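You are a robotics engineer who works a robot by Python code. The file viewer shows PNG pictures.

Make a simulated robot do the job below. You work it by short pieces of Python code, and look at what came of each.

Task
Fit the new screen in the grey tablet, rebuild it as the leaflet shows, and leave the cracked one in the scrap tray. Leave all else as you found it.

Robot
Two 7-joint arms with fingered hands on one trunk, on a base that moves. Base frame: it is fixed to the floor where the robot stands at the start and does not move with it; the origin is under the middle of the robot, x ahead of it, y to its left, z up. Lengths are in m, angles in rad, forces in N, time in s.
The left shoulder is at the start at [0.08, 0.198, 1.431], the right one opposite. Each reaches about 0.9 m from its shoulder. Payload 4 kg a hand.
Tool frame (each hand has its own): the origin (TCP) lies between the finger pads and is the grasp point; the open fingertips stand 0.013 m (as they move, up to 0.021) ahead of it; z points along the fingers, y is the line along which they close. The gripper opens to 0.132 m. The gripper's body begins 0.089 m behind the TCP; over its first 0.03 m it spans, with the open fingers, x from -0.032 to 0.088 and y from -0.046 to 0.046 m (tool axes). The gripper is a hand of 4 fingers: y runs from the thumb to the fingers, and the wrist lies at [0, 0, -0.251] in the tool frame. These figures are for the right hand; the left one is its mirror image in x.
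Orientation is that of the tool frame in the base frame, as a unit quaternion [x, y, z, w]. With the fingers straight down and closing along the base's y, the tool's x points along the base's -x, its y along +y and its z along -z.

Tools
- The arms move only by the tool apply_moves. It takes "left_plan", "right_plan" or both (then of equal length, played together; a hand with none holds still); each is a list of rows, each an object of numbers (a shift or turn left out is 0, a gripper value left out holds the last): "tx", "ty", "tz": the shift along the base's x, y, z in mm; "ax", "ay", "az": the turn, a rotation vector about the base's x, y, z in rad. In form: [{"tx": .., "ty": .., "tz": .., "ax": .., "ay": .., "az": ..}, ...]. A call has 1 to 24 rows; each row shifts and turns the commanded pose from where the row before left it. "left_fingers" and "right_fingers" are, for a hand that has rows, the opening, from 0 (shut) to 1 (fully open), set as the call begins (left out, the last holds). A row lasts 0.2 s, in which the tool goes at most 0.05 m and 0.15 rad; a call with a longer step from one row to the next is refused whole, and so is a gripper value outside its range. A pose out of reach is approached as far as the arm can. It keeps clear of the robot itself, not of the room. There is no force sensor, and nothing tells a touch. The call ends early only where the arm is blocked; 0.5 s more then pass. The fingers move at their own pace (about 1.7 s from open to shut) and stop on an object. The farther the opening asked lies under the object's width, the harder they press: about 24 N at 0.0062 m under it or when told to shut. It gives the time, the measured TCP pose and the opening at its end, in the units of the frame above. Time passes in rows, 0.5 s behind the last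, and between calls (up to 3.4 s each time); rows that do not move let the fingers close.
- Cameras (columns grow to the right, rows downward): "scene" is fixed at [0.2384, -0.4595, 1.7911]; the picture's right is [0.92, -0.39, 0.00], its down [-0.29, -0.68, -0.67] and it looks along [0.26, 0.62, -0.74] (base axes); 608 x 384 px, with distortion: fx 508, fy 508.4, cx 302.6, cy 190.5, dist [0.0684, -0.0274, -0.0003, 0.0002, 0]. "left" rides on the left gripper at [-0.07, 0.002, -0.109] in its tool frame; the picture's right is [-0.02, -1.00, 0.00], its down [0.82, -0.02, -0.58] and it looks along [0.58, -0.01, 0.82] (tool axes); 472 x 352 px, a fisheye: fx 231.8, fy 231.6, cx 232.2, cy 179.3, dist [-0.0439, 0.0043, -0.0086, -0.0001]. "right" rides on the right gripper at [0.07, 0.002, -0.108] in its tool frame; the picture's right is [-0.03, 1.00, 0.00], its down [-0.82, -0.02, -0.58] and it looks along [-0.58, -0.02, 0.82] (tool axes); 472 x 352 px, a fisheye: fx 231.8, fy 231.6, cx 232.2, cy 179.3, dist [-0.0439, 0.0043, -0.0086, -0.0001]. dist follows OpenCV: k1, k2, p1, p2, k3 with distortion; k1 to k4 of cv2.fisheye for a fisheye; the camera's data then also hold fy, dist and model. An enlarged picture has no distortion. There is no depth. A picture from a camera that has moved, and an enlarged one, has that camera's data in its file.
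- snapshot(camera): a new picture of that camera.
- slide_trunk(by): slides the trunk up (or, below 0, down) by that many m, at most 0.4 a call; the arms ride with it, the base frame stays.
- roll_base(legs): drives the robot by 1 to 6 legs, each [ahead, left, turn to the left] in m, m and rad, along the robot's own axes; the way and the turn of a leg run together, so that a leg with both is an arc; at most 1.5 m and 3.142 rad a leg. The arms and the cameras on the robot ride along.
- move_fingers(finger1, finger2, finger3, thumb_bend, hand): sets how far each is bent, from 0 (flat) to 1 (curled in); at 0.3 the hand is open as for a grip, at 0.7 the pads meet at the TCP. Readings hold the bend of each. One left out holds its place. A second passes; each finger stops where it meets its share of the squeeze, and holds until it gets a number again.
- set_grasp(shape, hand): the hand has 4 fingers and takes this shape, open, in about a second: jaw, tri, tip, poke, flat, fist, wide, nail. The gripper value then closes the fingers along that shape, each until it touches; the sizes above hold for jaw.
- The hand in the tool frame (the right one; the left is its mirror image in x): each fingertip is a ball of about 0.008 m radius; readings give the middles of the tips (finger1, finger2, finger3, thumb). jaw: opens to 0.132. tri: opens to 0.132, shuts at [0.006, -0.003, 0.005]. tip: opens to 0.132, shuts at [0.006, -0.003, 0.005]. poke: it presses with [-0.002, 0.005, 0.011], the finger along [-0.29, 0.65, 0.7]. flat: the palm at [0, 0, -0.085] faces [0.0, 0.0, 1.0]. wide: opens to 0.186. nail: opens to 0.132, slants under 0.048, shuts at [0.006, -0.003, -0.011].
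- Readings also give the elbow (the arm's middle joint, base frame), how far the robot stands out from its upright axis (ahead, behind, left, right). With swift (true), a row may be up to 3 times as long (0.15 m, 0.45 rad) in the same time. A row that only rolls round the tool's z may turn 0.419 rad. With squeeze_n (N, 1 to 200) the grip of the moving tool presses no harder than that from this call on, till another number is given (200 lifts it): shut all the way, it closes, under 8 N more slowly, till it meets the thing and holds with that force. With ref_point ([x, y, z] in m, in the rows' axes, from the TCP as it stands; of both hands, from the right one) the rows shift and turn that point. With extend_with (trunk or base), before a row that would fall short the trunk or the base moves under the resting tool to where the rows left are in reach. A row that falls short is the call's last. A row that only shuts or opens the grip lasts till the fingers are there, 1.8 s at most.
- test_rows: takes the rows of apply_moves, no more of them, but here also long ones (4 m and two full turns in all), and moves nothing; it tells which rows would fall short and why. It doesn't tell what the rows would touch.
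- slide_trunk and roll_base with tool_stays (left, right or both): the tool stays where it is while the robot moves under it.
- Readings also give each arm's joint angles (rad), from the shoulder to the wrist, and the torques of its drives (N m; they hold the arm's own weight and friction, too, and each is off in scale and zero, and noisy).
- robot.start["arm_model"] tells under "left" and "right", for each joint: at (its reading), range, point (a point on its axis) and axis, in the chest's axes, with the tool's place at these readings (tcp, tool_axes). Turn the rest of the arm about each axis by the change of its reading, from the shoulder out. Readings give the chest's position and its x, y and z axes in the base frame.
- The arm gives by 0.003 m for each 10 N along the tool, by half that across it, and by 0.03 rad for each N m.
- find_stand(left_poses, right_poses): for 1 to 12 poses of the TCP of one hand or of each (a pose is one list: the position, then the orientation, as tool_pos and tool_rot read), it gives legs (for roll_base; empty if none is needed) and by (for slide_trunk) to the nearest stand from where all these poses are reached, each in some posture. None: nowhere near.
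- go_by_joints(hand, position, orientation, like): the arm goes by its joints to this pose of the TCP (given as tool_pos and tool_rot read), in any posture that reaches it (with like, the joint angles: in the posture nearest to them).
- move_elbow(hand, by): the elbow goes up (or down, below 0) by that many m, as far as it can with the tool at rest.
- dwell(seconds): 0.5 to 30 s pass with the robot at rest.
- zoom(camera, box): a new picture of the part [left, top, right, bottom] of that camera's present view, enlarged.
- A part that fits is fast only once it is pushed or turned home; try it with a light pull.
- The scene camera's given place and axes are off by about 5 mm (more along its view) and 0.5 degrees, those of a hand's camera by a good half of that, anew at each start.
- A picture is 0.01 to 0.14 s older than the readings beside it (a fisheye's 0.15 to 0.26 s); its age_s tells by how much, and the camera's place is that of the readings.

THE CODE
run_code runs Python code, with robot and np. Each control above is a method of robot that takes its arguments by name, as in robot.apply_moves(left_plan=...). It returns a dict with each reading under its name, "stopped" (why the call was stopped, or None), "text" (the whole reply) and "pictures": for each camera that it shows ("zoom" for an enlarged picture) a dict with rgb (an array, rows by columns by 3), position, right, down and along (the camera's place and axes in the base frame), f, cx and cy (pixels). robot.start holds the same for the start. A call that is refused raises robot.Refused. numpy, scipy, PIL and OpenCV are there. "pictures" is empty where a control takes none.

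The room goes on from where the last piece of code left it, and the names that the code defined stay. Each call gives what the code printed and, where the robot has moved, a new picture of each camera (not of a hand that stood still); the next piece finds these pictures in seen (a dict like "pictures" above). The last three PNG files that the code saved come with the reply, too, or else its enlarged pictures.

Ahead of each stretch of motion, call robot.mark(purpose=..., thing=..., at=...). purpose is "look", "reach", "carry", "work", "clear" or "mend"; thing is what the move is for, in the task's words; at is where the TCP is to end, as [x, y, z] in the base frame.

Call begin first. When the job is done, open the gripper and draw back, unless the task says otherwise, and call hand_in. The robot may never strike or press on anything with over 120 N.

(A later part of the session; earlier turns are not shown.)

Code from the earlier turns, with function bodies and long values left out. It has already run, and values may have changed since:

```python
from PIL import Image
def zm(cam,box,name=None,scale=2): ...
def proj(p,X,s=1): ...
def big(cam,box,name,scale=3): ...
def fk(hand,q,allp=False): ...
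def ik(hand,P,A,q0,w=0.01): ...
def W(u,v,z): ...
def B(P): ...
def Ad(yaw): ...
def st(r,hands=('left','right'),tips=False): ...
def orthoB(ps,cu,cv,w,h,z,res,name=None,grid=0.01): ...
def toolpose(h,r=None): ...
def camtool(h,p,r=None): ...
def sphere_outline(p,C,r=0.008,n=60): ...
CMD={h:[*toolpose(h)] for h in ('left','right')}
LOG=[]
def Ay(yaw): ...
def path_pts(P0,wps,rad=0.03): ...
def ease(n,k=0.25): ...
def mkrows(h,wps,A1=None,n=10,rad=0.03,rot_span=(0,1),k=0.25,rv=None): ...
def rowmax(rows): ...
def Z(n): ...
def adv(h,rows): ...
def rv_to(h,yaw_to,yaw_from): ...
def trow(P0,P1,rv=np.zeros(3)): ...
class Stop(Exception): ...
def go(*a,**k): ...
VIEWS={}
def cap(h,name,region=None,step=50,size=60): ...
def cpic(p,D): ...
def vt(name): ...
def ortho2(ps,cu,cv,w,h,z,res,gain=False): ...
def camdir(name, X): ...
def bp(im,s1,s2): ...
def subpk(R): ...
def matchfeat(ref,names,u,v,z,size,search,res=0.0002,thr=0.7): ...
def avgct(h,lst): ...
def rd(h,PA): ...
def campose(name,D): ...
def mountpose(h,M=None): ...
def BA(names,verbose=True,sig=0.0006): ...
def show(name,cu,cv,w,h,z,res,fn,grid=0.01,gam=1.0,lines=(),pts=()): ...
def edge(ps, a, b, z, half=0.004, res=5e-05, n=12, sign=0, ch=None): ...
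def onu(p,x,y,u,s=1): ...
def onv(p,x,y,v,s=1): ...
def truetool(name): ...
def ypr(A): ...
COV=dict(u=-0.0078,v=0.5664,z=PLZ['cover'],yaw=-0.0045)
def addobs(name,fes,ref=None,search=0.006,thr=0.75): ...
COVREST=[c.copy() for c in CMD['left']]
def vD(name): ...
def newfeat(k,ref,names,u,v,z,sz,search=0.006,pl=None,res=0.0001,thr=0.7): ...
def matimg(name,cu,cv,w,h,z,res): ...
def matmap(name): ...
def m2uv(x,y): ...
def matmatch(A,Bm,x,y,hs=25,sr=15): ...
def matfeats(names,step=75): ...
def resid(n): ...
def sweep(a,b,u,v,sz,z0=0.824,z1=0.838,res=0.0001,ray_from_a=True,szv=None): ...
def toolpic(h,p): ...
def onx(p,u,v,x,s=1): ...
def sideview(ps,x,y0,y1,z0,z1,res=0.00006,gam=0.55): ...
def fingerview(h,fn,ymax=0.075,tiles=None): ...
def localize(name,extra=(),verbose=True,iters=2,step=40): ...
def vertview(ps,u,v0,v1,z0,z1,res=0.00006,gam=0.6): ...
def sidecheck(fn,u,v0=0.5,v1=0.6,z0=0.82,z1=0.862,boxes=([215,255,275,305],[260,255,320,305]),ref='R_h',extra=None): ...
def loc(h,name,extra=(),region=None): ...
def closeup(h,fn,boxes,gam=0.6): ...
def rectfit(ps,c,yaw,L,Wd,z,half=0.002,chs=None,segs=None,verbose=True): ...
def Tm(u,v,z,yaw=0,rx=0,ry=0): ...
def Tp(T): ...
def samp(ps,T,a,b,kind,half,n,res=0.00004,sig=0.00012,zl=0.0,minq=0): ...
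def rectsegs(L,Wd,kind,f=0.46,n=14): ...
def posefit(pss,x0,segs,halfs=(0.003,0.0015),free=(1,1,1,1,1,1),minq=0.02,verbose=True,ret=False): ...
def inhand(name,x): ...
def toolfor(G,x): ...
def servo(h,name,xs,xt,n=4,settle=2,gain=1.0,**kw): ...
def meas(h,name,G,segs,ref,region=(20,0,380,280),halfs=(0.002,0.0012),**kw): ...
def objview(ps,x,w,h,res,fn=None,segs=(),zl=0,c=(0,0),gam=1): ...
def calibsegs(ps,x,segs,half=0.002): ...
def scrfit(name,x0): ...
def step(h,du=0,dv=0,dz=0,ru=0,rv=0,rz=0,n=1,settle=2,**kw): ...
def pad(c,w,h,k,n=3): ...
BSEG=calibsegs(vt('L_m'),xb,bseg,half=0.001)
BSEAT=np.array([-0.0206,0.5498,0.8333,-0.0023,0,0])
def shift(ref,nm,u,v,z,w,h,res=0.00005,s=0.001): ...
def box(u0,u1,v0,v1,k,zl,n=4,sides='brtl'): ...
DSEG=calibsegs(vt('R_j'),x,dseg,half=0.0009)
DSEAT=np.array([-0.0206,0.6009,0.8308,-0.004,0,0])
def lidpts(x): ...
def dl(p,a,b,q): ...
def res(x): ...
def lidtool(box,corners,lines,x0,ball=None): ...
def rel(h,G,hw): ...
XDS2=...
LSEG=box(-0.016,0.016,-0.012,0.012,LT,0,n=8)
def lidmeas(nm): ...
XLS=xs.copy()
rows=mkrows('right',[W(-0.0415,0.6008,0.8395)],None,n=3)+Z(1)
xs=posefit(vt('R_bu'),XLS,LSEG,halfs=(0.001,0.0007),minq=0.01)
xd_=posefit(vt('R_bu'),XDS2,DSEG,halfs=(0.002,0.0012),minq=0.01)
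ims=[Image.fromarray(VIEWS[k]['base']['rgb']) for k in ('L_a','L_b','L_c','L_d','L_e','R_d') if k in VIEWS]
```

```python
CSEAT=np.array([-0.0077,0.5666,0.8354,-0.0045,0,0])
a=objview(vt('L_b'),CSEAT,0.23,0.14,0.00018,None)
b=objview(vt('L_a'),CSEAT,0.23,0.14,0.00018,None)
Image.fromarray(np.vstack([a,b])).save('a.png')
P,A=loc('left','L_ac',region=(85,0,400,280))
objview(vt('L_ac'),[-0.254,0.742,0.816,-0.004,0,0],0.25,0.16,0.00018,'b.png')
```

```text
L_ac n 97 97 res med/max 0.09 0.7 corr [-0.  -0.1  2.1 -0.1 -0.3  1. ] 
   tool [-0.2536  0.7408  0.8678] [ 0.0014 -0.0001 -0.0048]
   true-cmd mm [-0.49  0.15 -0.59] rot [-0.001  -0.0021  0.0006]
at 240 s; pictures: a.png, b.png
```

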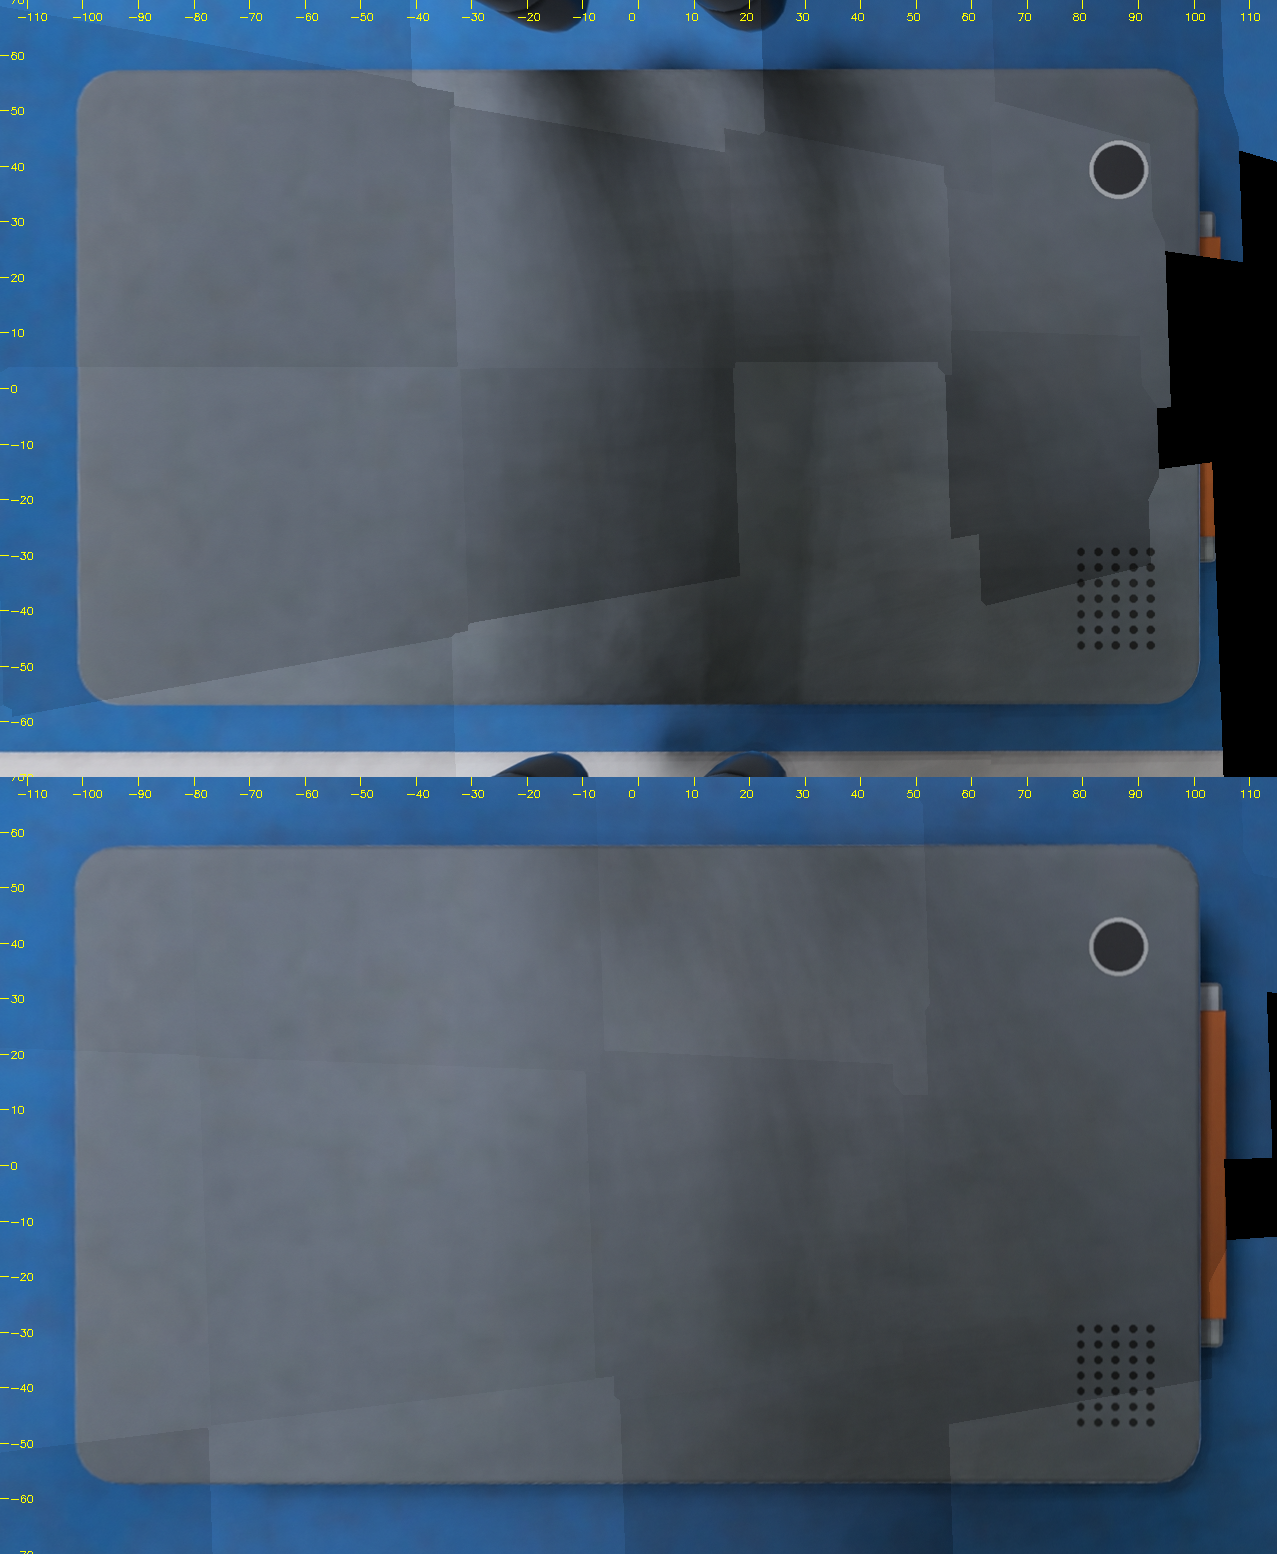

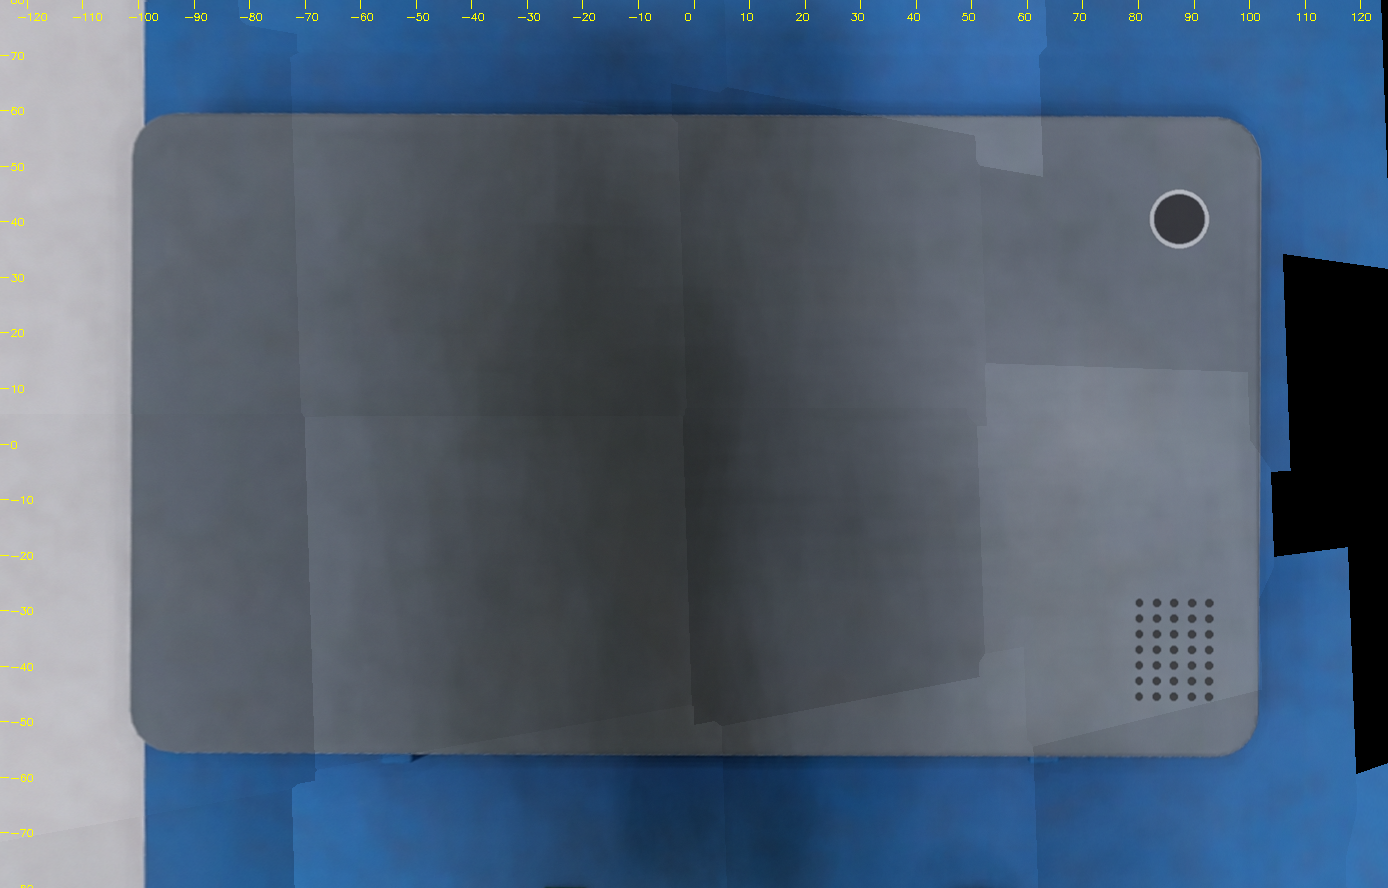

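```python
GB_=[1,0,-1]
hx,hy=0.101,0.0572
cs_=[((-0.088,-hy),(-0.04,-hy),GB_,8,0),((0.04,-hy),(0.088,-hy),GB_,8,0),((0.088,hy),(0.04,hy),GB_,8,0),((-0.04,hy),(-0.088,hy),GB_,8,0),
     ((-hx,0.045),(-hx,-0.045),GB_,8,0),((hx,-0.047),(hx,-0.035),GB_,3,0),((hx,0.035),(hx,0.047),GB_,3,0)]
rc=np.array([0.0865,0.0393]); rr_=0.00455
for a_ in np.arange(8)*np.pi/4:
    n_=np.array([np.cos(a_),np.sin(a_)]); t_=np.array([-n_[1],n_[0]])
    cs_.append((tuple(rc+rr_*n_-0.0005*t_),tuple(rc+rr_*n_+0.0005*t_),[-0.33,-0.33,-0.33],2,0))
CSEG=calibsegs(vt('L_b'),CSEAT,cs_[:7],half=0.0015)+cs_[7:]
for nm in ('L_b','L_a','L_c'):
    x=posefit(vt(nm),CSEAT,CSEG,halfs=(0.0015,0.001),minq=0.01); print(nm,(x-CSEAT)*1000)
XC=posefit(vt('L_ac'),[-0.2535,0.7435,0.816,-0.008,0,0],CSEG,halfs=(0.002,0.001),minq=0.01)
objview(vt('L_ac'),XC,0.25,0.16,0.00018,'b.png',CSEG)
G=inhand('L_c',CSEAT); print('orig in-hand',G[0]*1000)
```

```text
[0.21 0.05] 0.01 8 | [0.37 0.09] 0.011 8 | [-0.33  0.09] 0.011 8 | [-0.13  0.09] 0.011 8 | [-0.02  0.32] 0.024 8 | [0.06 0.  ] 0.0 3 | [0.22 0.  ] 0.0 3 | 
pose [-0.0077  0.5666  0.8354 -0.0043 -0.0006 -0.0001] inl 62 62 rms mm 0.034
L_b [-0.0198  0.0234 -0.0071  0.1632 -0.6269 -0.0718]
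pose [-0.0079  0.5666  0.8361 -0.006  -0.0015 -0.0045] inl 54 62 rms mm 0.057
L_a [-0.1735  0.0051  0.7211 -1.4921 -1.4986 -4.544 ]
pose [-0.0079  0.5678  0.8366 -0.0038 -0.007  -0.0023] inl 30 30 rms mm 0.035
L_c [-0.1551  1.1918  1.1922  0.6563 -7.0091 -2.271 ]
pose [-0.2534  0.7434  0.8173 -0.0093 -0.003  -0.0002] inl 49 54 rms mm 0.045
orig in-hand [-1.0355  0.6002  6.524 ]
at 240 s; pictures: b.png
```

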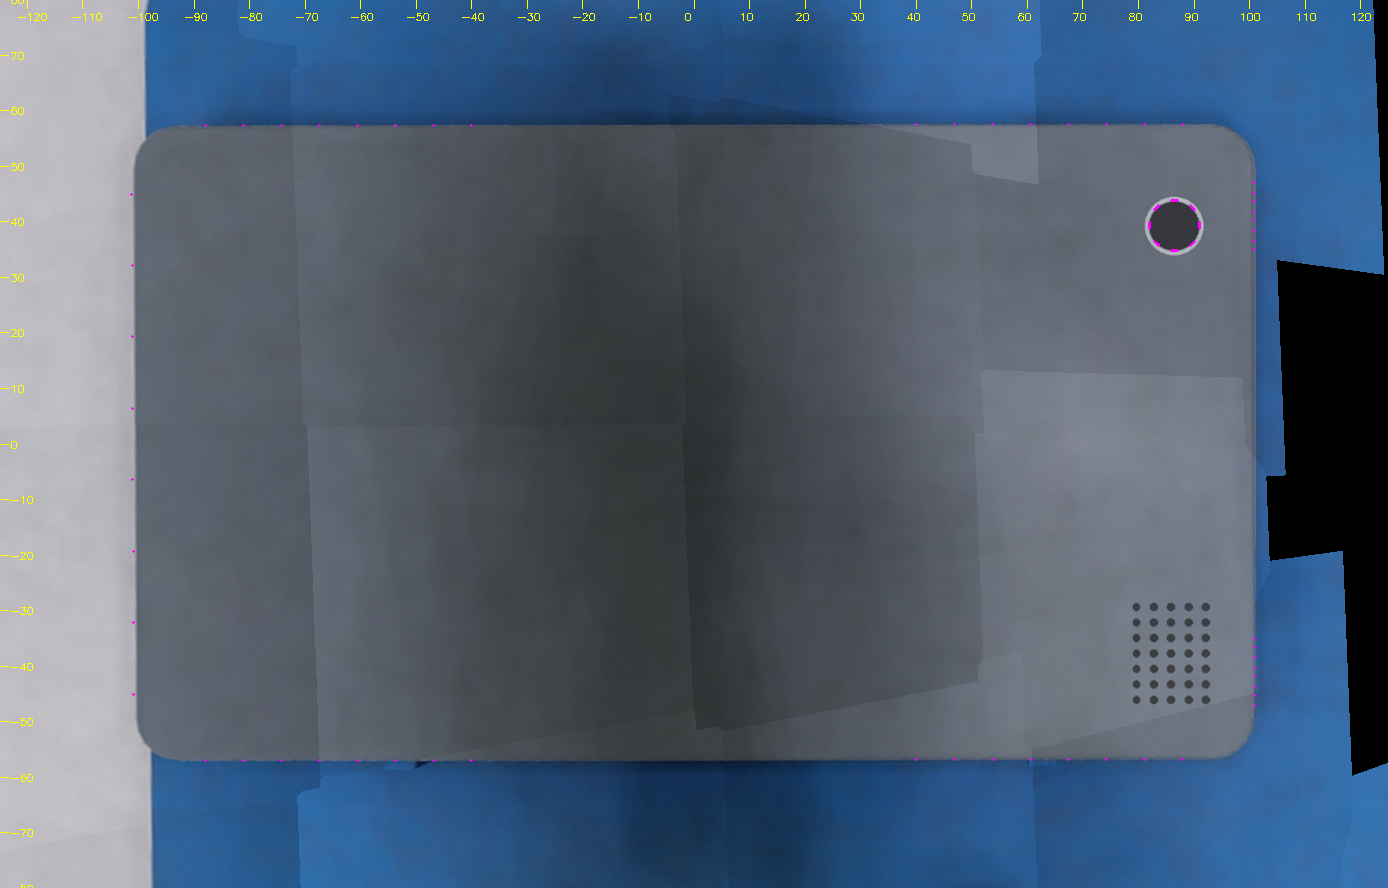

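```python
P,A=loc('right','R_bv',region=(85,0,420,290))
a=show('R_f',-0.0077,0.5666,0.23,0.135,0.8315,0.00018,None)
b=show('R_bv',-0.0077,0.5666,0.23,0.135,0.8315,0.00018,None)
Image.fromarray(np.vstack([a,b])).save('a.png')
a=show('R_f',0.075,0.5666,0.07,0.125,0.8315,0.00014,None)
b=show('R_be',0.075,0.5666,0.07,0.125,0.8315,0.00014,None)
Image.fromarray(np.hstack([a,b])).save('b.png')
xb=posefit(vt('R_bv'),BSEAT,BSEG,halfs=(0.002,0.0012)); print((xb-np.array(BSEAT))*1000)
```

```text
R_bv n 80 80 res med/max 0.08 0.53 corr [0.7 2.8 0.8 0.2 0.1 2.4] 
   tool [-0.0412  0.6003  0.8396] [ 3.1348  0.0019 -0.0043]
   true-cmd mm [ 0.29  0.16 -3.13] rot [-0.0014 -0.0042  0.0002]
pose [-0.0203  0.5493  0.8332 -0.0027  0.0008  0.0007] inl 47 47 rms mm 0.04
[ 0.3455 -0.4889 -0.0749 -0.3481  0.7661  0.6708]
at 240 s; pictures: a.png, b.png
```

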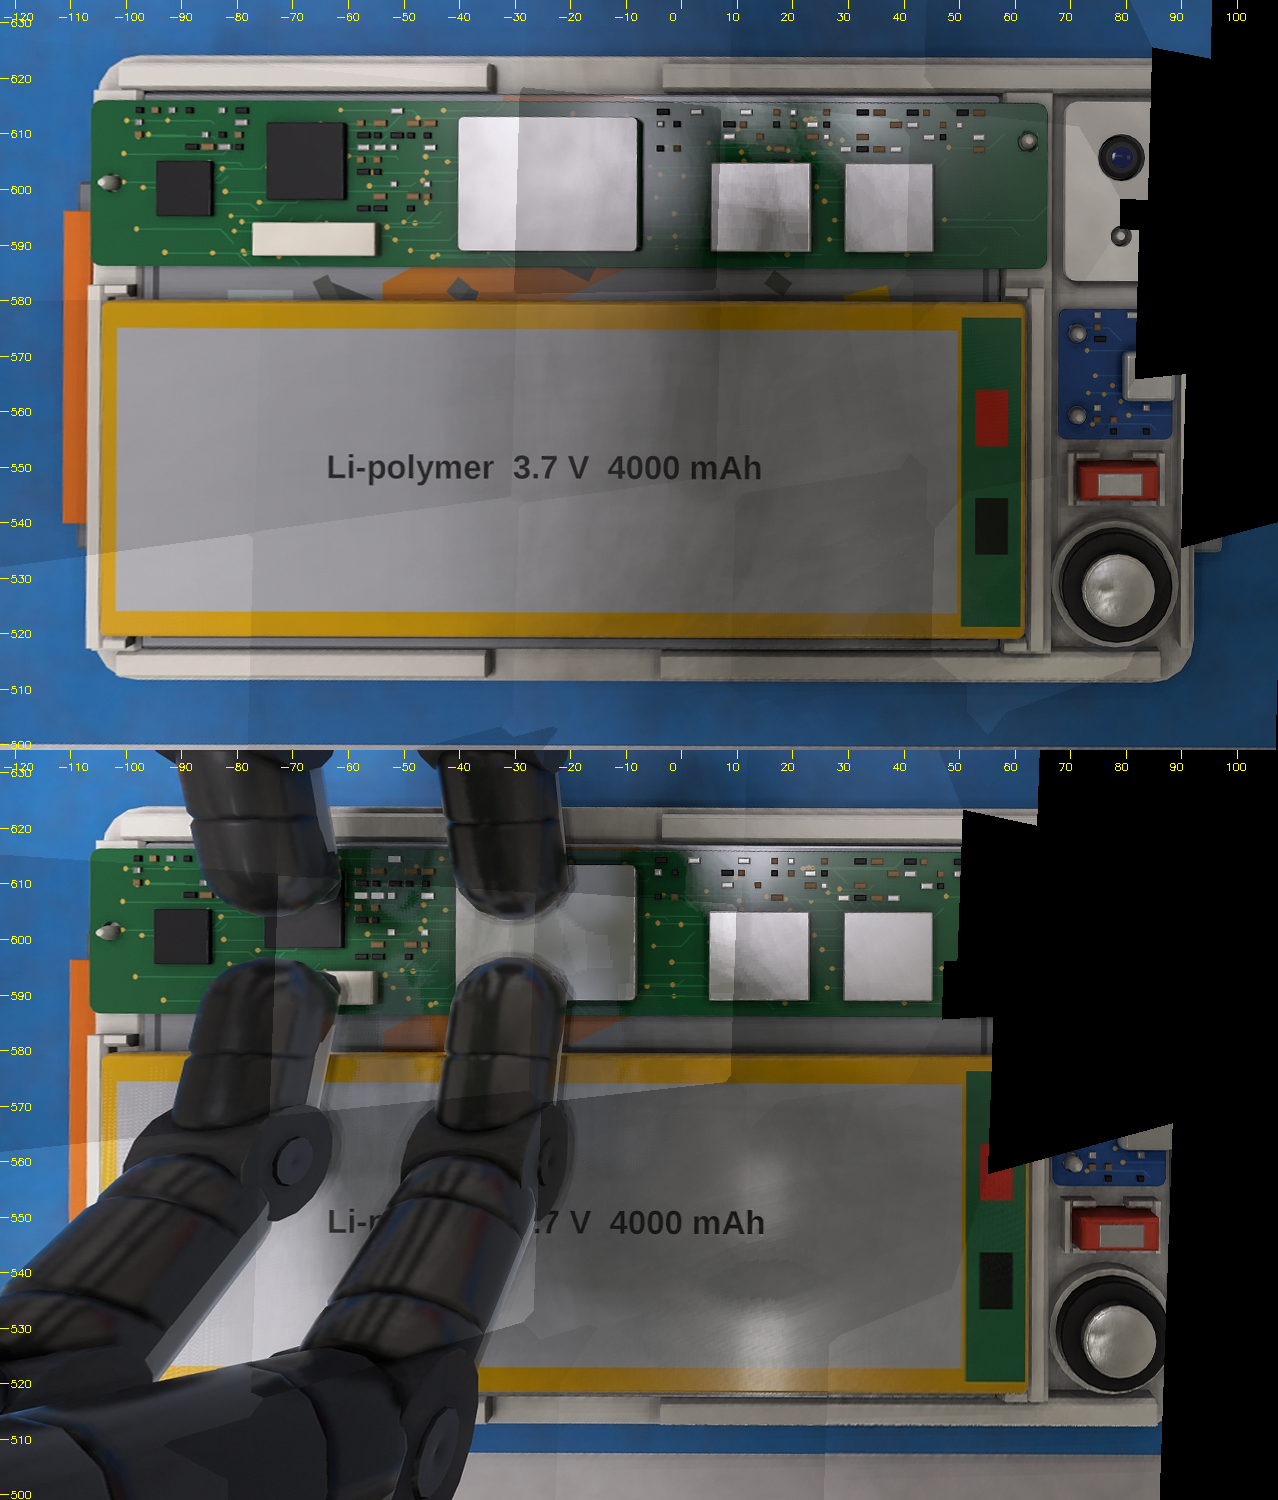

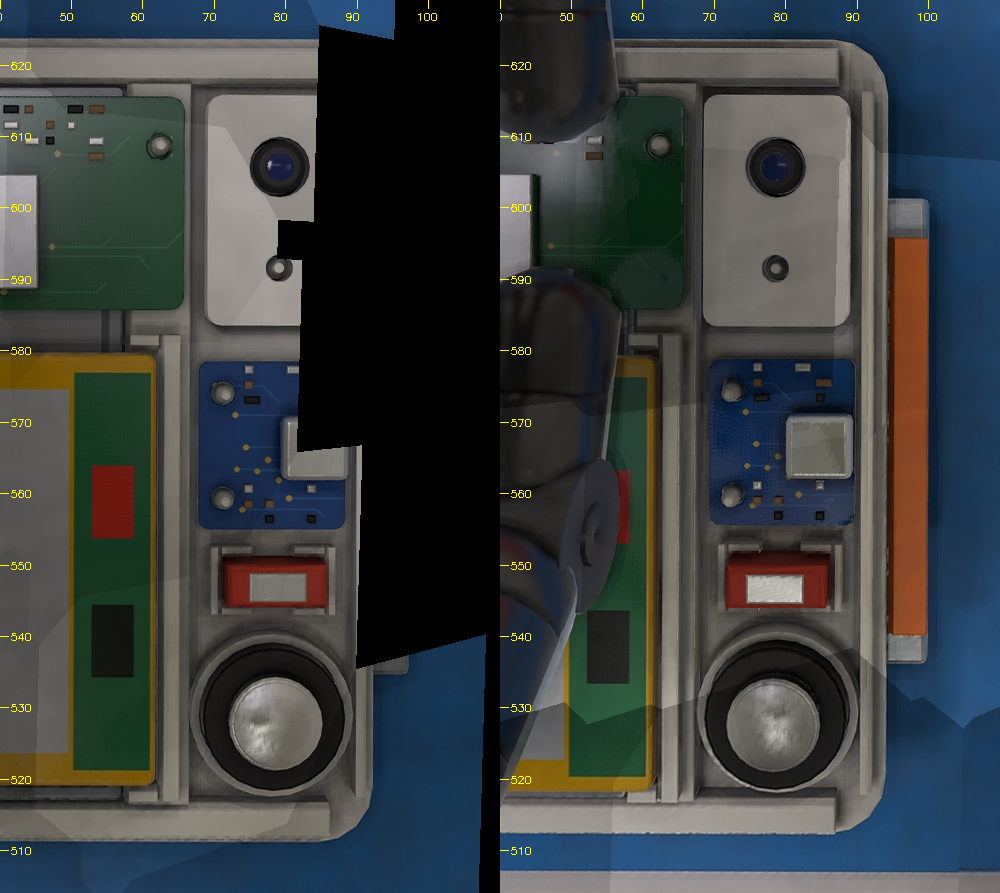

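```python
Pl=W(-0.2532,0.7430,0.8203); Al=Ay(-0.0085)
robot.mark(purpose='reach',thing='back cover',at=list(Pl))
rl=mkrows('left',[Pl],Al,n=11)
rr=mkrows('right',[W(-0.036,0.599,0.880),W(0.19,0.585,0.885)],Ay(np.pi),n=11,rad=0.03)
print(rowmax(rl),rowmax(rr))
t=robot.test_rows(left_plan=rl,right_plan=rr); print(t['text'])
if 'every row is in reach' in t['text']:
    go(left=rl+Z(1),right=rr+Z(1),right_fingers=1.0,tips=True)
    P,A=loc('left','L_ad',region=(85,0,400,280))
    XC1=posefit(vt('L_ad'),XC,CSEG,halfs=(0.002,0.001),minq=0.01)
    GC=inhand('L_ad',XC1); print(GC[0]*1000); rel('left',GC,0.0572)
    objview(vt('L_ad'),XC1,0.25,0.18,0.00018,'b.png',CSEG)
```

```text
(np.float64(5.438958606591974), np.float64(0.0011583379817515246)) (np.float64(29.029840963839696), np.float64(0.0008965271718970469))
every row is in reach
left fingertips at the last pose, as now bent (base frame): [[0.643, 0.556, 0.816], [0.628, 0.589, 0.815], [0.493, 0.527, 0.816], [0.508, 0.495, 0.816]]
right fingertips at the last pose, as now bent (base frame): [[0.609, 0.054, 0.894], [0.594, 0.086, 0.894], [0.614, 0.095, 0.894], [0.629, 0.063, 0.894]]
t 242.4 stopped None
left uvz [-0.2543  0.7439  0.8211] yaw -0.0065 zaxis [ 0.0012  0.0055 -1.    ] w 0.1308 q [ 0.1   0.25  0.61  0.75  0.64 -1.96  0.52]
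   tips [[-0.0185, 0.0741, 0.006], [0.0182, 0.0744, 0.0067], [0.0179, -0.074, 0.0051], [-0.0178, -0.0738, 0.0048]] tq [0.02, 14.01, 12.04, 7.11, 0.02, -0.25, 0.05]
right uvz [0.1906 0.5858 0.8828] yaw -3.1409 zaxis [ 0.  0. -1.] w 0.1315 q [-0.01 -0.59  1.2   1.24  0.87 -2.34 -2.26]
   tips [[0.0179, 0.074, 0.0047], [-0.0188, 0.0738, 0.004], [-0.0178, -0.0752, 0.0041], [0.0174, -0.0739, 0.0054]] tq [-0.58, 4.68, 17.2, 8.67, -0.15, 0.0, 0.08]
   cmd [-0.2532  0.743   0.8203] meas-cmd mm [-1.1  0.9  0.8] rot [ 0.0055 -0.0012  0.002 ]
   cmd [0.19  0.585 0.885] meas-cmd mm [ 0.6  0.8 -2.2] rot [ 0.     -0.      0.0007]
L_ad n 60 60 res med/max 0.09 0.45 corr [ 1.3  1.4  2.  -1.2  0.6  0.8] 
   tool [-0.2535  0.7443  0.8204] [-0.0072  0.0015  0.0035]
   true-cmd mm [-0.32  1.3   0.05] rot [ 0.0035 -0.0015  0.0013]
pose [-0.2534  0.7435  0.8167 -0.0092 -0.0045 -0.0002] inl 51 54 rms mm 0.023
[-0.1272 -0.8248  3.6107]
tips in part frame (x, outside edge, above top): [(np.float64(18.2), np.float64(17.8), np.float64(-1.8)), (np.float64(-18.5), np.float64(18.0), np.float64(-2.5)), (np.float64(-17.9), np.float64(16.0), np.float64(-2.1)), (np.float64(17.8), np.float64(15.7), np.float64(-1.7))]
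at 242 s; pictures: scene, right, left, b.png
```

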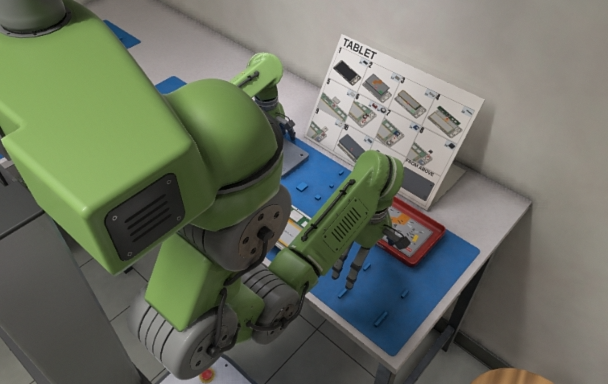

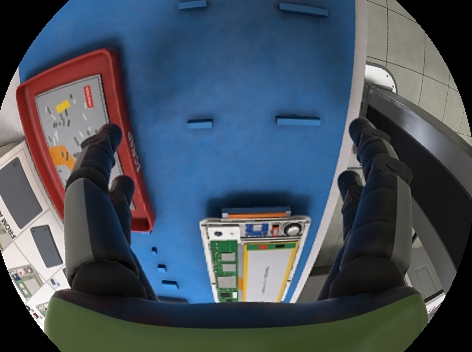

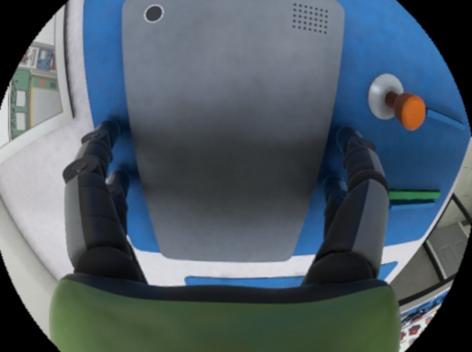

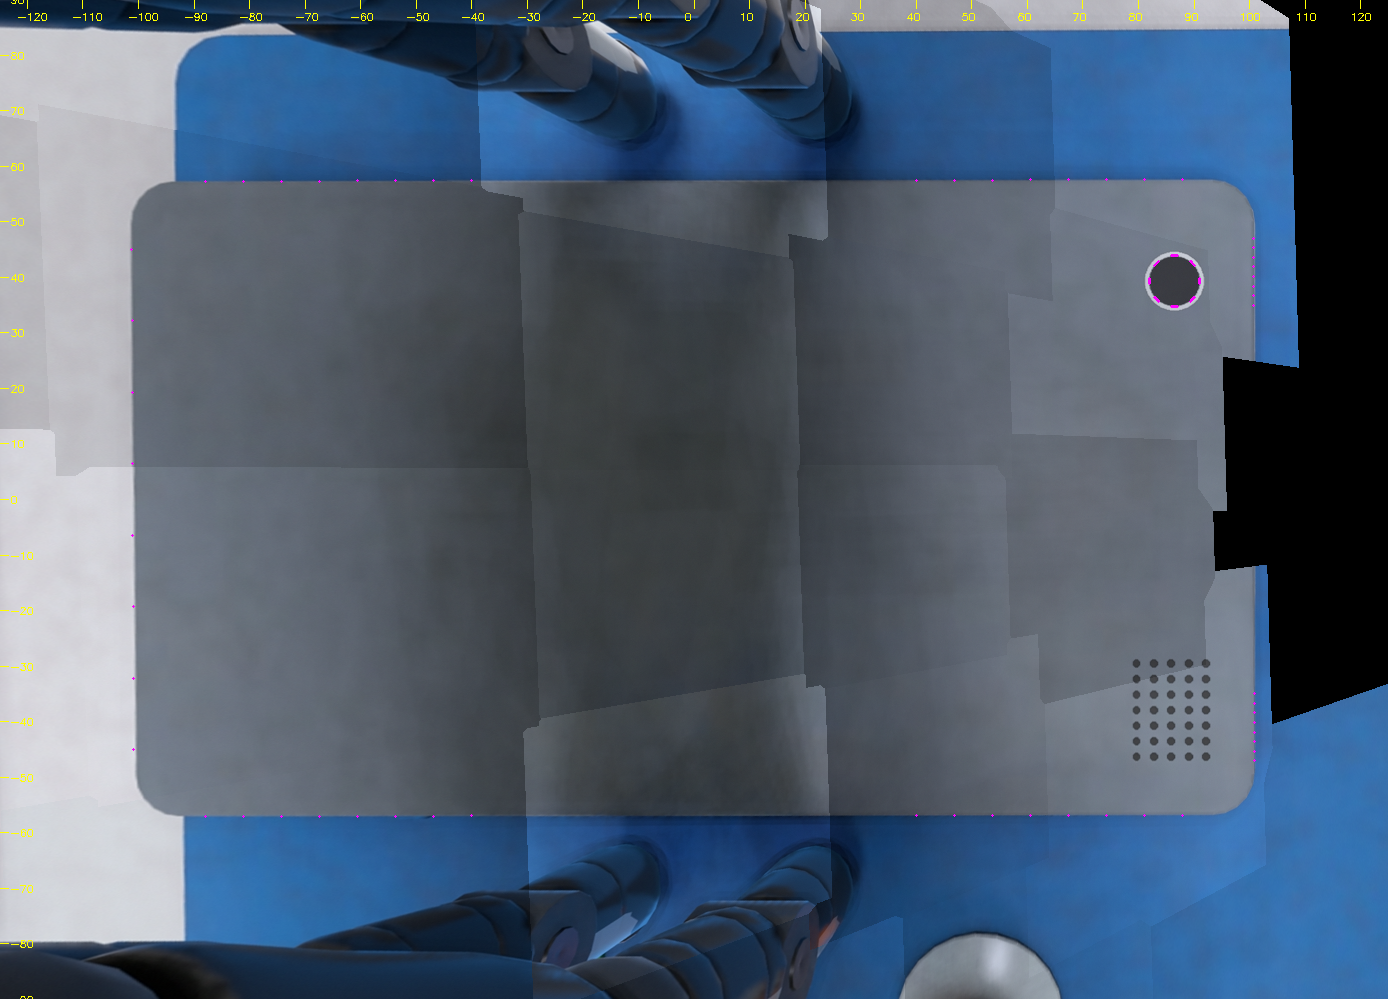

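```python
loc('right','R_bw',region=(130,100,350,300))
go(left=Z(4),left_fingers=0.0,squeeze_n=24,tips=True)
x=meas('left','L_ae',GC,CSEG,XC1,region=(85,0,400,280),minq=0.01,halfs=(0.003,0.002,0.001))
GC=inhand('L_ae',x); print(GC[0]*1000); rel('left',GC,0.0572)
robot.mark(purpose='carry',thing='back cover',at=list(W(-0.0077,0.5666,0.839)))
step('left',dz=5,n=2,settle=2,tips=True)
x=meas('left','L_af',GC,CSEG,XC1,region=(85,0,400,280),minq=0.01,halfs=(0.003,0.002,0.001))
GC=inhand('L_af',x); print(GC[0]*1000); rel('left',GC,0.0572)
objview(vt('L_af'),x,0.25,0.18,0.00018,'b.png',CSEG)
```

```text
R_bw n 116 116 res med/max 0.07 0.43 corr [-0.7  1.6 -1.6 -0.8  0.1  0.5] 
   tool [0.1915 0.5865 0.8831] [-3.1387 -0.0005 -0.0001]
   true-cmd mm [ 1.51  1.48 -1.93] rot [-0.0001  0.0005  0.0029]
t 243.9 stopped None
left uvz [-0.2543  0.7438  0.8212] yaw -0.0065 zaxis [ 0.0012  0.0055 -1.    ] w 0.112 q [ 0.11  0.25  0.61  0.75  0.64 -1.96  0.52]
   tips [[-0.0183, 0.0628, 0.0059], [0.0188, 0.0623, 0.0064], [0.0177, -0.0623, 0.0068], [-0.0172, -0.0635, 0.0061]] tq [0.09, 14.76, 11.87, 6.78, 0.06, -0.23, 0.05]
   cmd [-0.2532  0.743   0.8203] meas-cmd mm [-1.1  0.8  0.9] rot [ 0.0055 -0.0012  0.002 ]
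L_ae n 60 60 res med/max 0.09 0.34 corr [ 1.2  1.3  2.  -1.1  0.6  0.7] 
   tool [-0.2534  0.7442  0.8205] [-0.0072  0.0018  0.0034]
   true-cmd mm [-0.22  1.2   0.15] rot [ 0.0034 -0.0018  0.0013]
pose [-0.2533  0.7443  0.8169 -0.0124 -0.0046  0.0022] inl 51 54 rms mm 0.021
in-hand change [-0.02  0.96  0.08 -3.11  0.01  2.6 ]
ERR (u,v,z,yaw,roll,pitch) [ 0.09  0.86  0.17 -3.19 -0.12  2.33]
[-0.1047  0.1367  3.5359]
tips in part frame (x, outside edge, above top): [(np.float64(17.9), np.float64(5.6), np.float64(-1.8)), (np.float64(-19.2), np.float64(4.9), np.float64(-2.4)), (np.float64(-17.5), np.float64(5.3), np.float64(-3.8)), (np.float64(17.4), np.float64(6.3), np.float64(-3.0))]
t 244.8 stopped None
left uvz [-0.2534  0.7437  0.825 ] yaw -0.0065 zaxis [ 0.0012  0.0055 -1.    ] w 0.1115 q [ 0.11  0.24  0.63  0.76  0.65 -1.97  0.53]
   tips [[-0.0183, 0.0628, 0.0059], [0.0188, 0.0623, 0.0064], [0.0177, -0.0623, 0.0068], [-0.0172, -0.0635, 0.0061]] tq [-0.17, 15.16, 11.93, 6.61, 0.0, -0.18, 0.07]
   cmd [-0.2532  0.743   0.8253] meas-cmd mm [-0.2  0.7 -0.3] rot [ 0.0055 -0.0012  0.002 ]
L_af n 61 61 res med/max 0.08 0.37 corr [-0.2  1.8  0.9 -0.2 -0.7  0.1] 
   tool [-0.2537  0.7434  0.8245] [-0.0077  0.0018  0.004 ]
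   true-cmd mm [-0.5   0.42 -0.75] rot [ 0.004  -0.0018  0.0008]
pose [-0.2536  0.7437  0.821  -0.0125 -0.003   0.0051] inl 51 54 rms mm 0.026
in-hand change [ 0.01  0.09 -0.02  0.39  0.91  2.95]
ERR (u,v,z,yaw,roll,pitch) [-0.18  0.17  4.25 -3.23  1.49  5.26]
[-0.1176  0.2275  3.5538]
tips in part frame (x, outside edge, above top): [(np.float64(17.9), np.float64(5.5), np.float64(-1.8)), (np.float64(-19.2), np.float64(4.8), np.float64(-2.5)), (np.float64(-17.5), np.float64(5.4), np.float64(-3.8)), (np.float64(17.4), np.float64(6.4), np.float64(-2.9))]
at 245 s; pictures: scene, left, b.png
```

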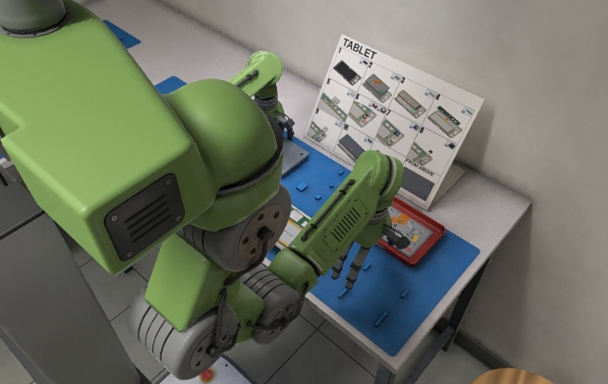

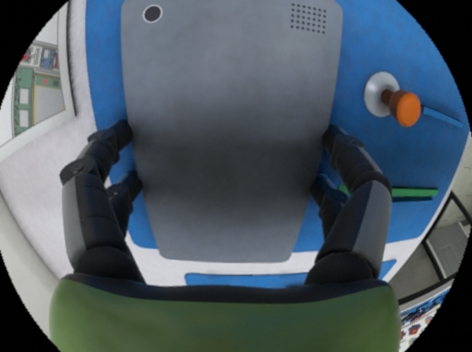

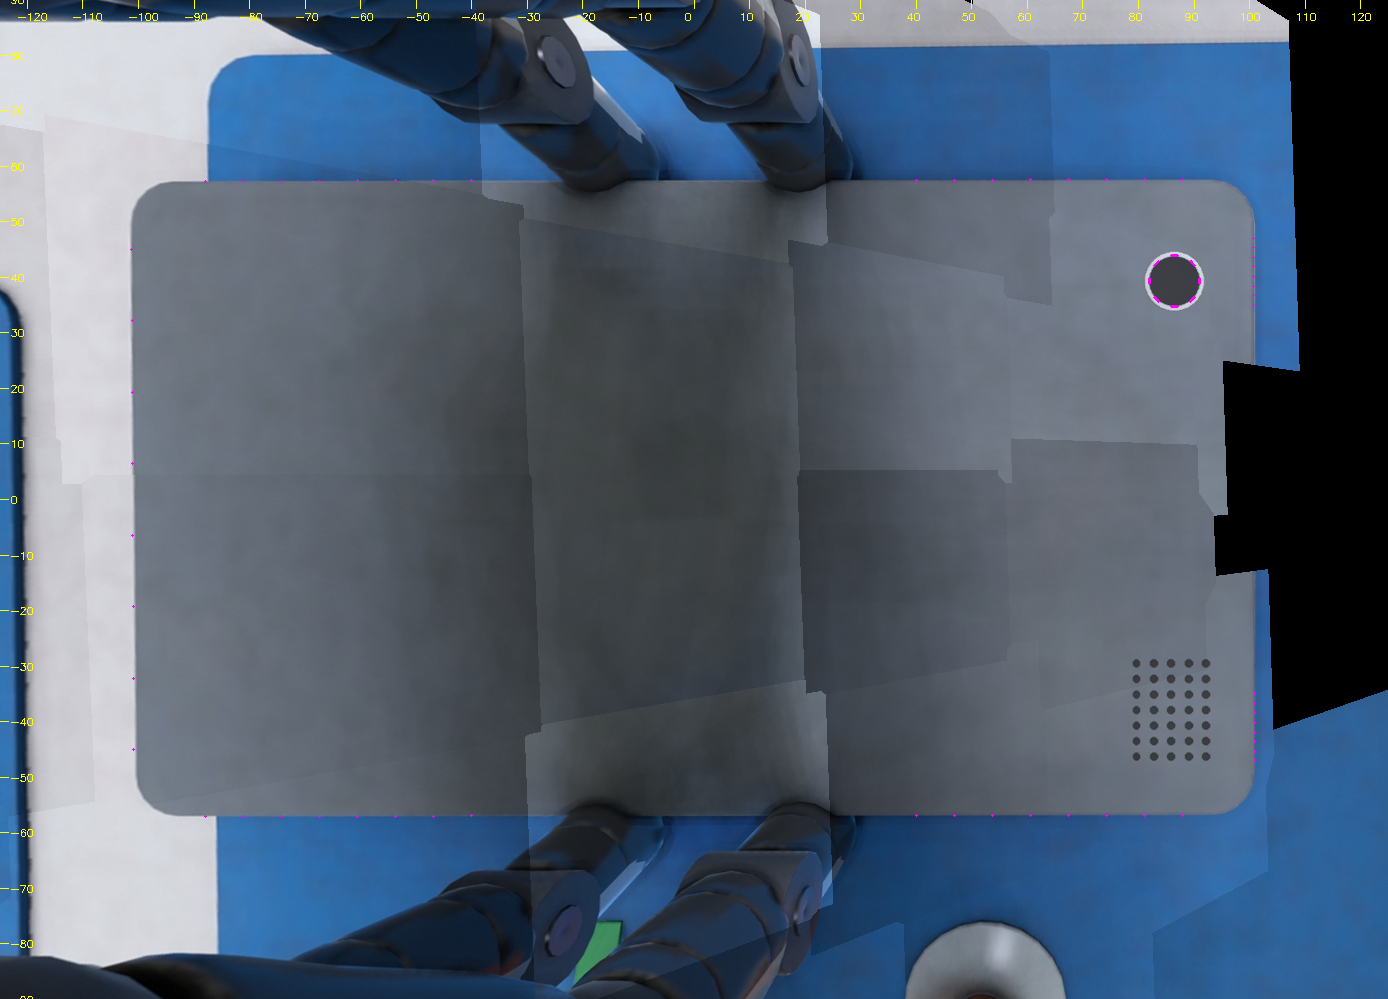

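```python
tgt=CSEAT.copy(); tgt[2]+=0.0115
Pt,At=toolfor(GC,tgt); print(B(Pt),ypr(At))
Pc=Pt-W(0.0,0.0003,-0.0003)
rows=mkrows('left',[W(-0.25,0.741,0.880),W(-0.03,0.582,0.880),Pc],At,n=18,rad=0.035,rot_span=(0.1,0.8))
print(rowmax(rows))
P=CMD['left'][0].copy()
for r_ in rows:
    P=P+np.array([r_['tx'],r_['ty'],r_['tz']])/1000; print(np.round(B(P),4))
t=robot.test_rows(left_plan=rows); print(t['text'])
if 'every row is in reach' in t['text']:
    go(left=rows+Z(2),tips=True)
    xs=meas('left','L_ag',GC,CSEG,CSEAT,region=(85,0,400,280),minq=0.01,halfs=(0.002,0.001))
    objview(vt('L_ag'),xs,0.25,0.18,0.00018,'b.png',CSEG)
    p=zm('right',[190,190,330,310]); Image.fromarray(p['rgb']).save('a.png')
```

```text
[-0.0078  0.5663  0.8505] [0.0003 0.0069 0.007 ]
(np.float64(24.56900238389567), np.float64(0.0013126233047742698))
[-0.2529  0.7428  0.8305]
[-0.2523  0.7424  0.8411]
[-0.2511  0.7417  0.8571]
[-0.2416  0.7349  0.8745]
[-0.2225  0.7211  0.88  ]
[-0.2025  0.7067  0.88  ]
[-0.1826  0.6923  0.88  ]
[-0.1627  0.6779  0.88  ]
[-0.1428  0.6635  0.88  ]
[-0.1229  0.6491  0.88  ]
[-0.103   0.6347  0.88  ]
[-0.0831  0.6204  0.88  ]
[-0.0632  0.606   0.88  ]
[-0.0433  0.5916  0.8787]
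[-0.0266  0.5796  0.8725]
[-0.0166  0.5724  0.8623]
[-0.0107  0.5681  0.8545]
[-0.0078  0.566   0.8508]
every row is in reach
left fingertips at the last pose, as now bent (base frame): [[0.575, 0.255, 0.846], [0.56, 0.288, 0.846], [0.446, 0.235, 0.845], [0.461, 0.202, 0.845]]
t 248.9 stopped None
left uvz [-0.0074  0.566   0.8521] yaw 0.0035 zaxis [ 0.0073  0.0071 -0.9999] w 0.1115 q [-0.54 -0.45  1.14  1.06  0.76 -2.17  1.3 ]
   tips [[-0.0183, 0.0628, 0.0059], [0.0188, 0.0623, 0.0064], [0.0177, -0.0623, 0.0068], [-0.0172, -0.0635, 0.0061]] tq [0.42, 7.85, 11.43, 7.11, 0.06, -0.16, 0.0]
   cmd [-0.0078  0.566   0.8508] meas-cmd mm [ 0.5 -0.1  1.3] rot [ 0.     -0.0005  0.0032]
L_ag n 34 34 res med/max 0.07 0.44 corr [-2.1  0.2 -0.5 -0.4  0.5 -0.3] 
   tool [-0.0071  0.5659  0.8509] [0.0029 0.0072 0.0071]
   true-cmd mm [ 0.71 -0.15  0.18] rot [ 0.0001 -0.0003  0.0026]
pose [-0.0069  0.5661  0.8474 -0.0017  0.0042 -0.0002] inl 62 62 rms mm 0.037
in-hand change [ 0.07 -0.07 -0.03  0.24  4.08  0.1 ]
ERR (u,v,z,yaw,roll,pitch) [ 0.78 -0.52 11.95  2.82  4.16 -0.22]
at 249 s; pictures: scene, left, b.png, a.png
```

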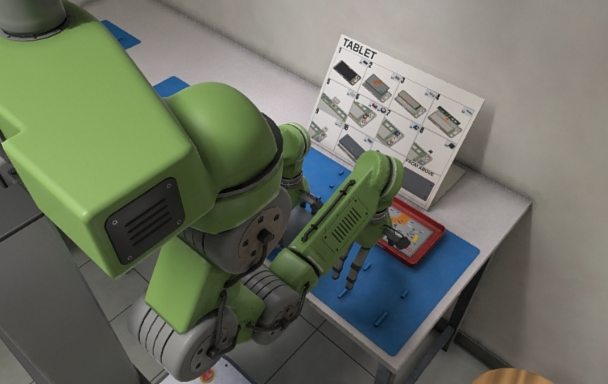

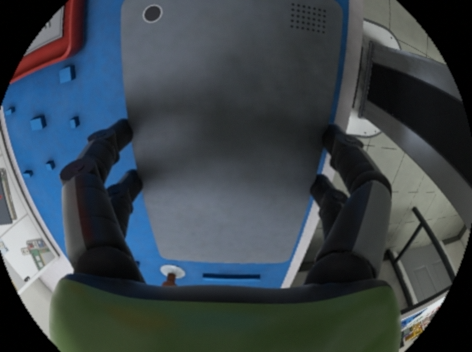

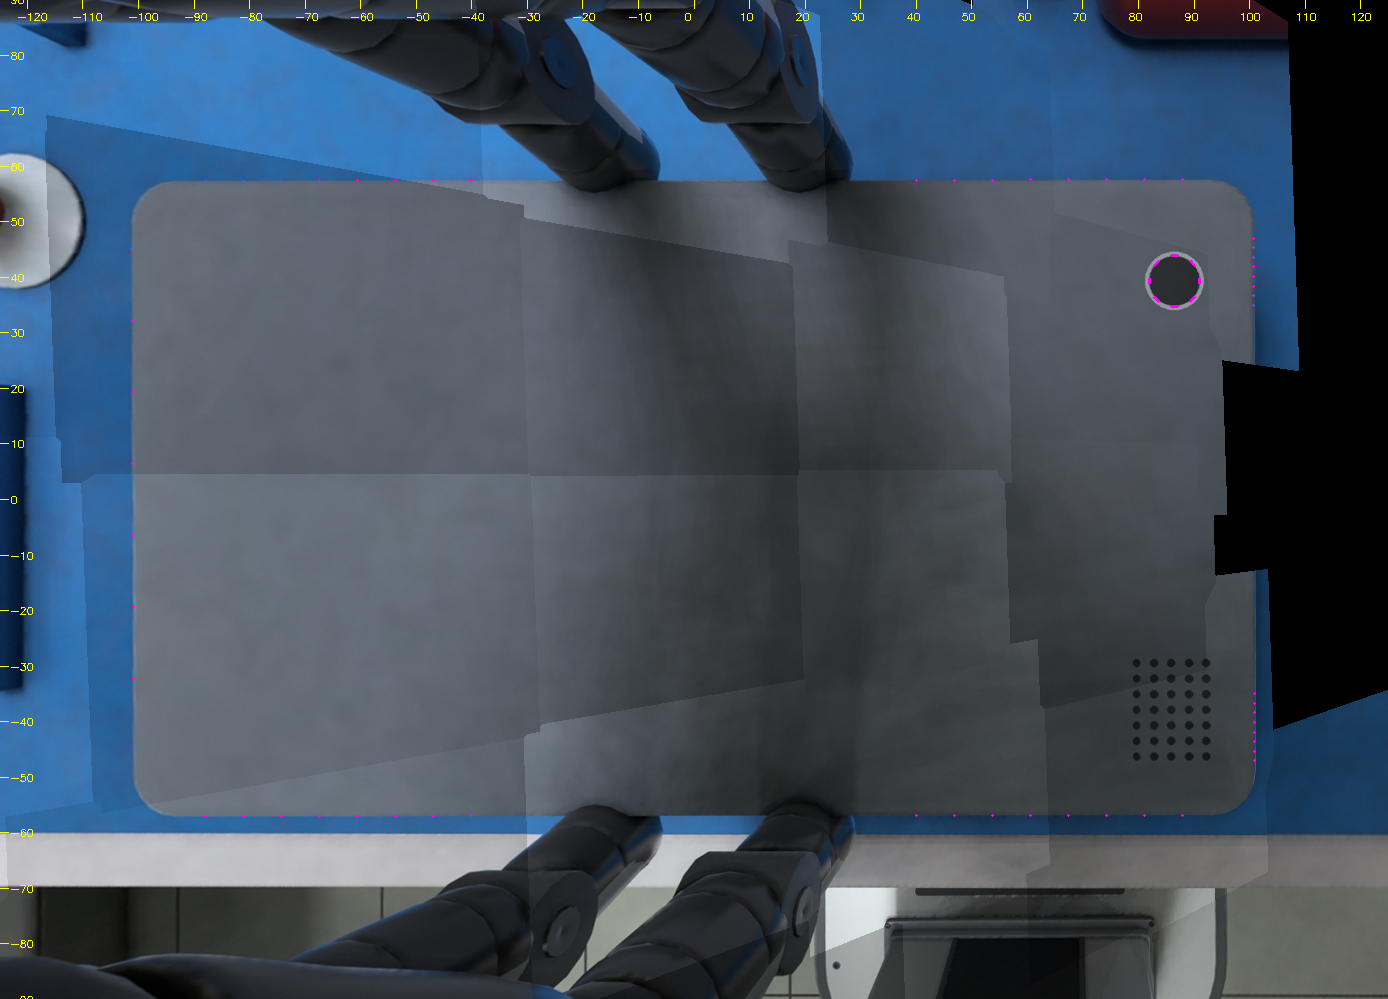

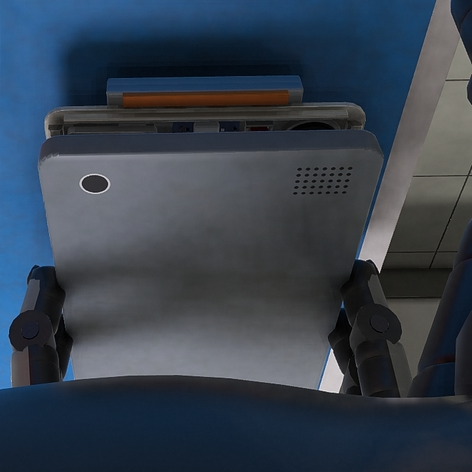

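```python
GC=inhand('L_ag',xs)
step('left',du=-0.7,dv=0.8,dz=-4.0,ru=-0.004,rz=-0.003,n=2,settle=2)
xs=meas('left','L_ah',GC,CSEG,CSEAT,region=(85,0,400,280),minq=0.01,halfs=(0.002,0.001))
closeup('right','a.png',[[195,208,240,253],[262,205,307,250]])
```

```text
t 249.8 stopped None
left uvz [-0.0089  0.5665  0.8464] yaw 0.0035 zaxis [ 0.0101  0.0065 -0.9999] w 0.1115 q [-0.54 -0.45  1.13  1.06  0.75 -2.15  1.28]
   cmd [-0.0085  0.5668  0.8468] meas-cmd mm [-0.4 -0.4 -0.4] rot [ 0.0034 -0.0032  0.0062]
L_ah n 32 32 res med/max 0.07 0.36 corr [ 0.9 -0.   1.   0.3  0.2  0.3] 
   tool [-0.0094  0.5663  0.8469] [0.003  0.0098 0.0071]
   true-cmd mm [-0.84 -0.51  0.15] rot [ 0.004  -0.0029  0.0056]
pose [-0.0092  0.5665  0.8433 -0.0016  0.0043 -0.0028] inl 62 62 rms mm 0.035
in-hand change [-0.01 -0.    0.    0.06  0.21  0.03]
ERR (u,v,z,yaw,roll,pitch) [-1.47 -0.08  7.92  2.94  4.32 -2.8 ]
at 250 s; pictures: scene, left, a.png
```

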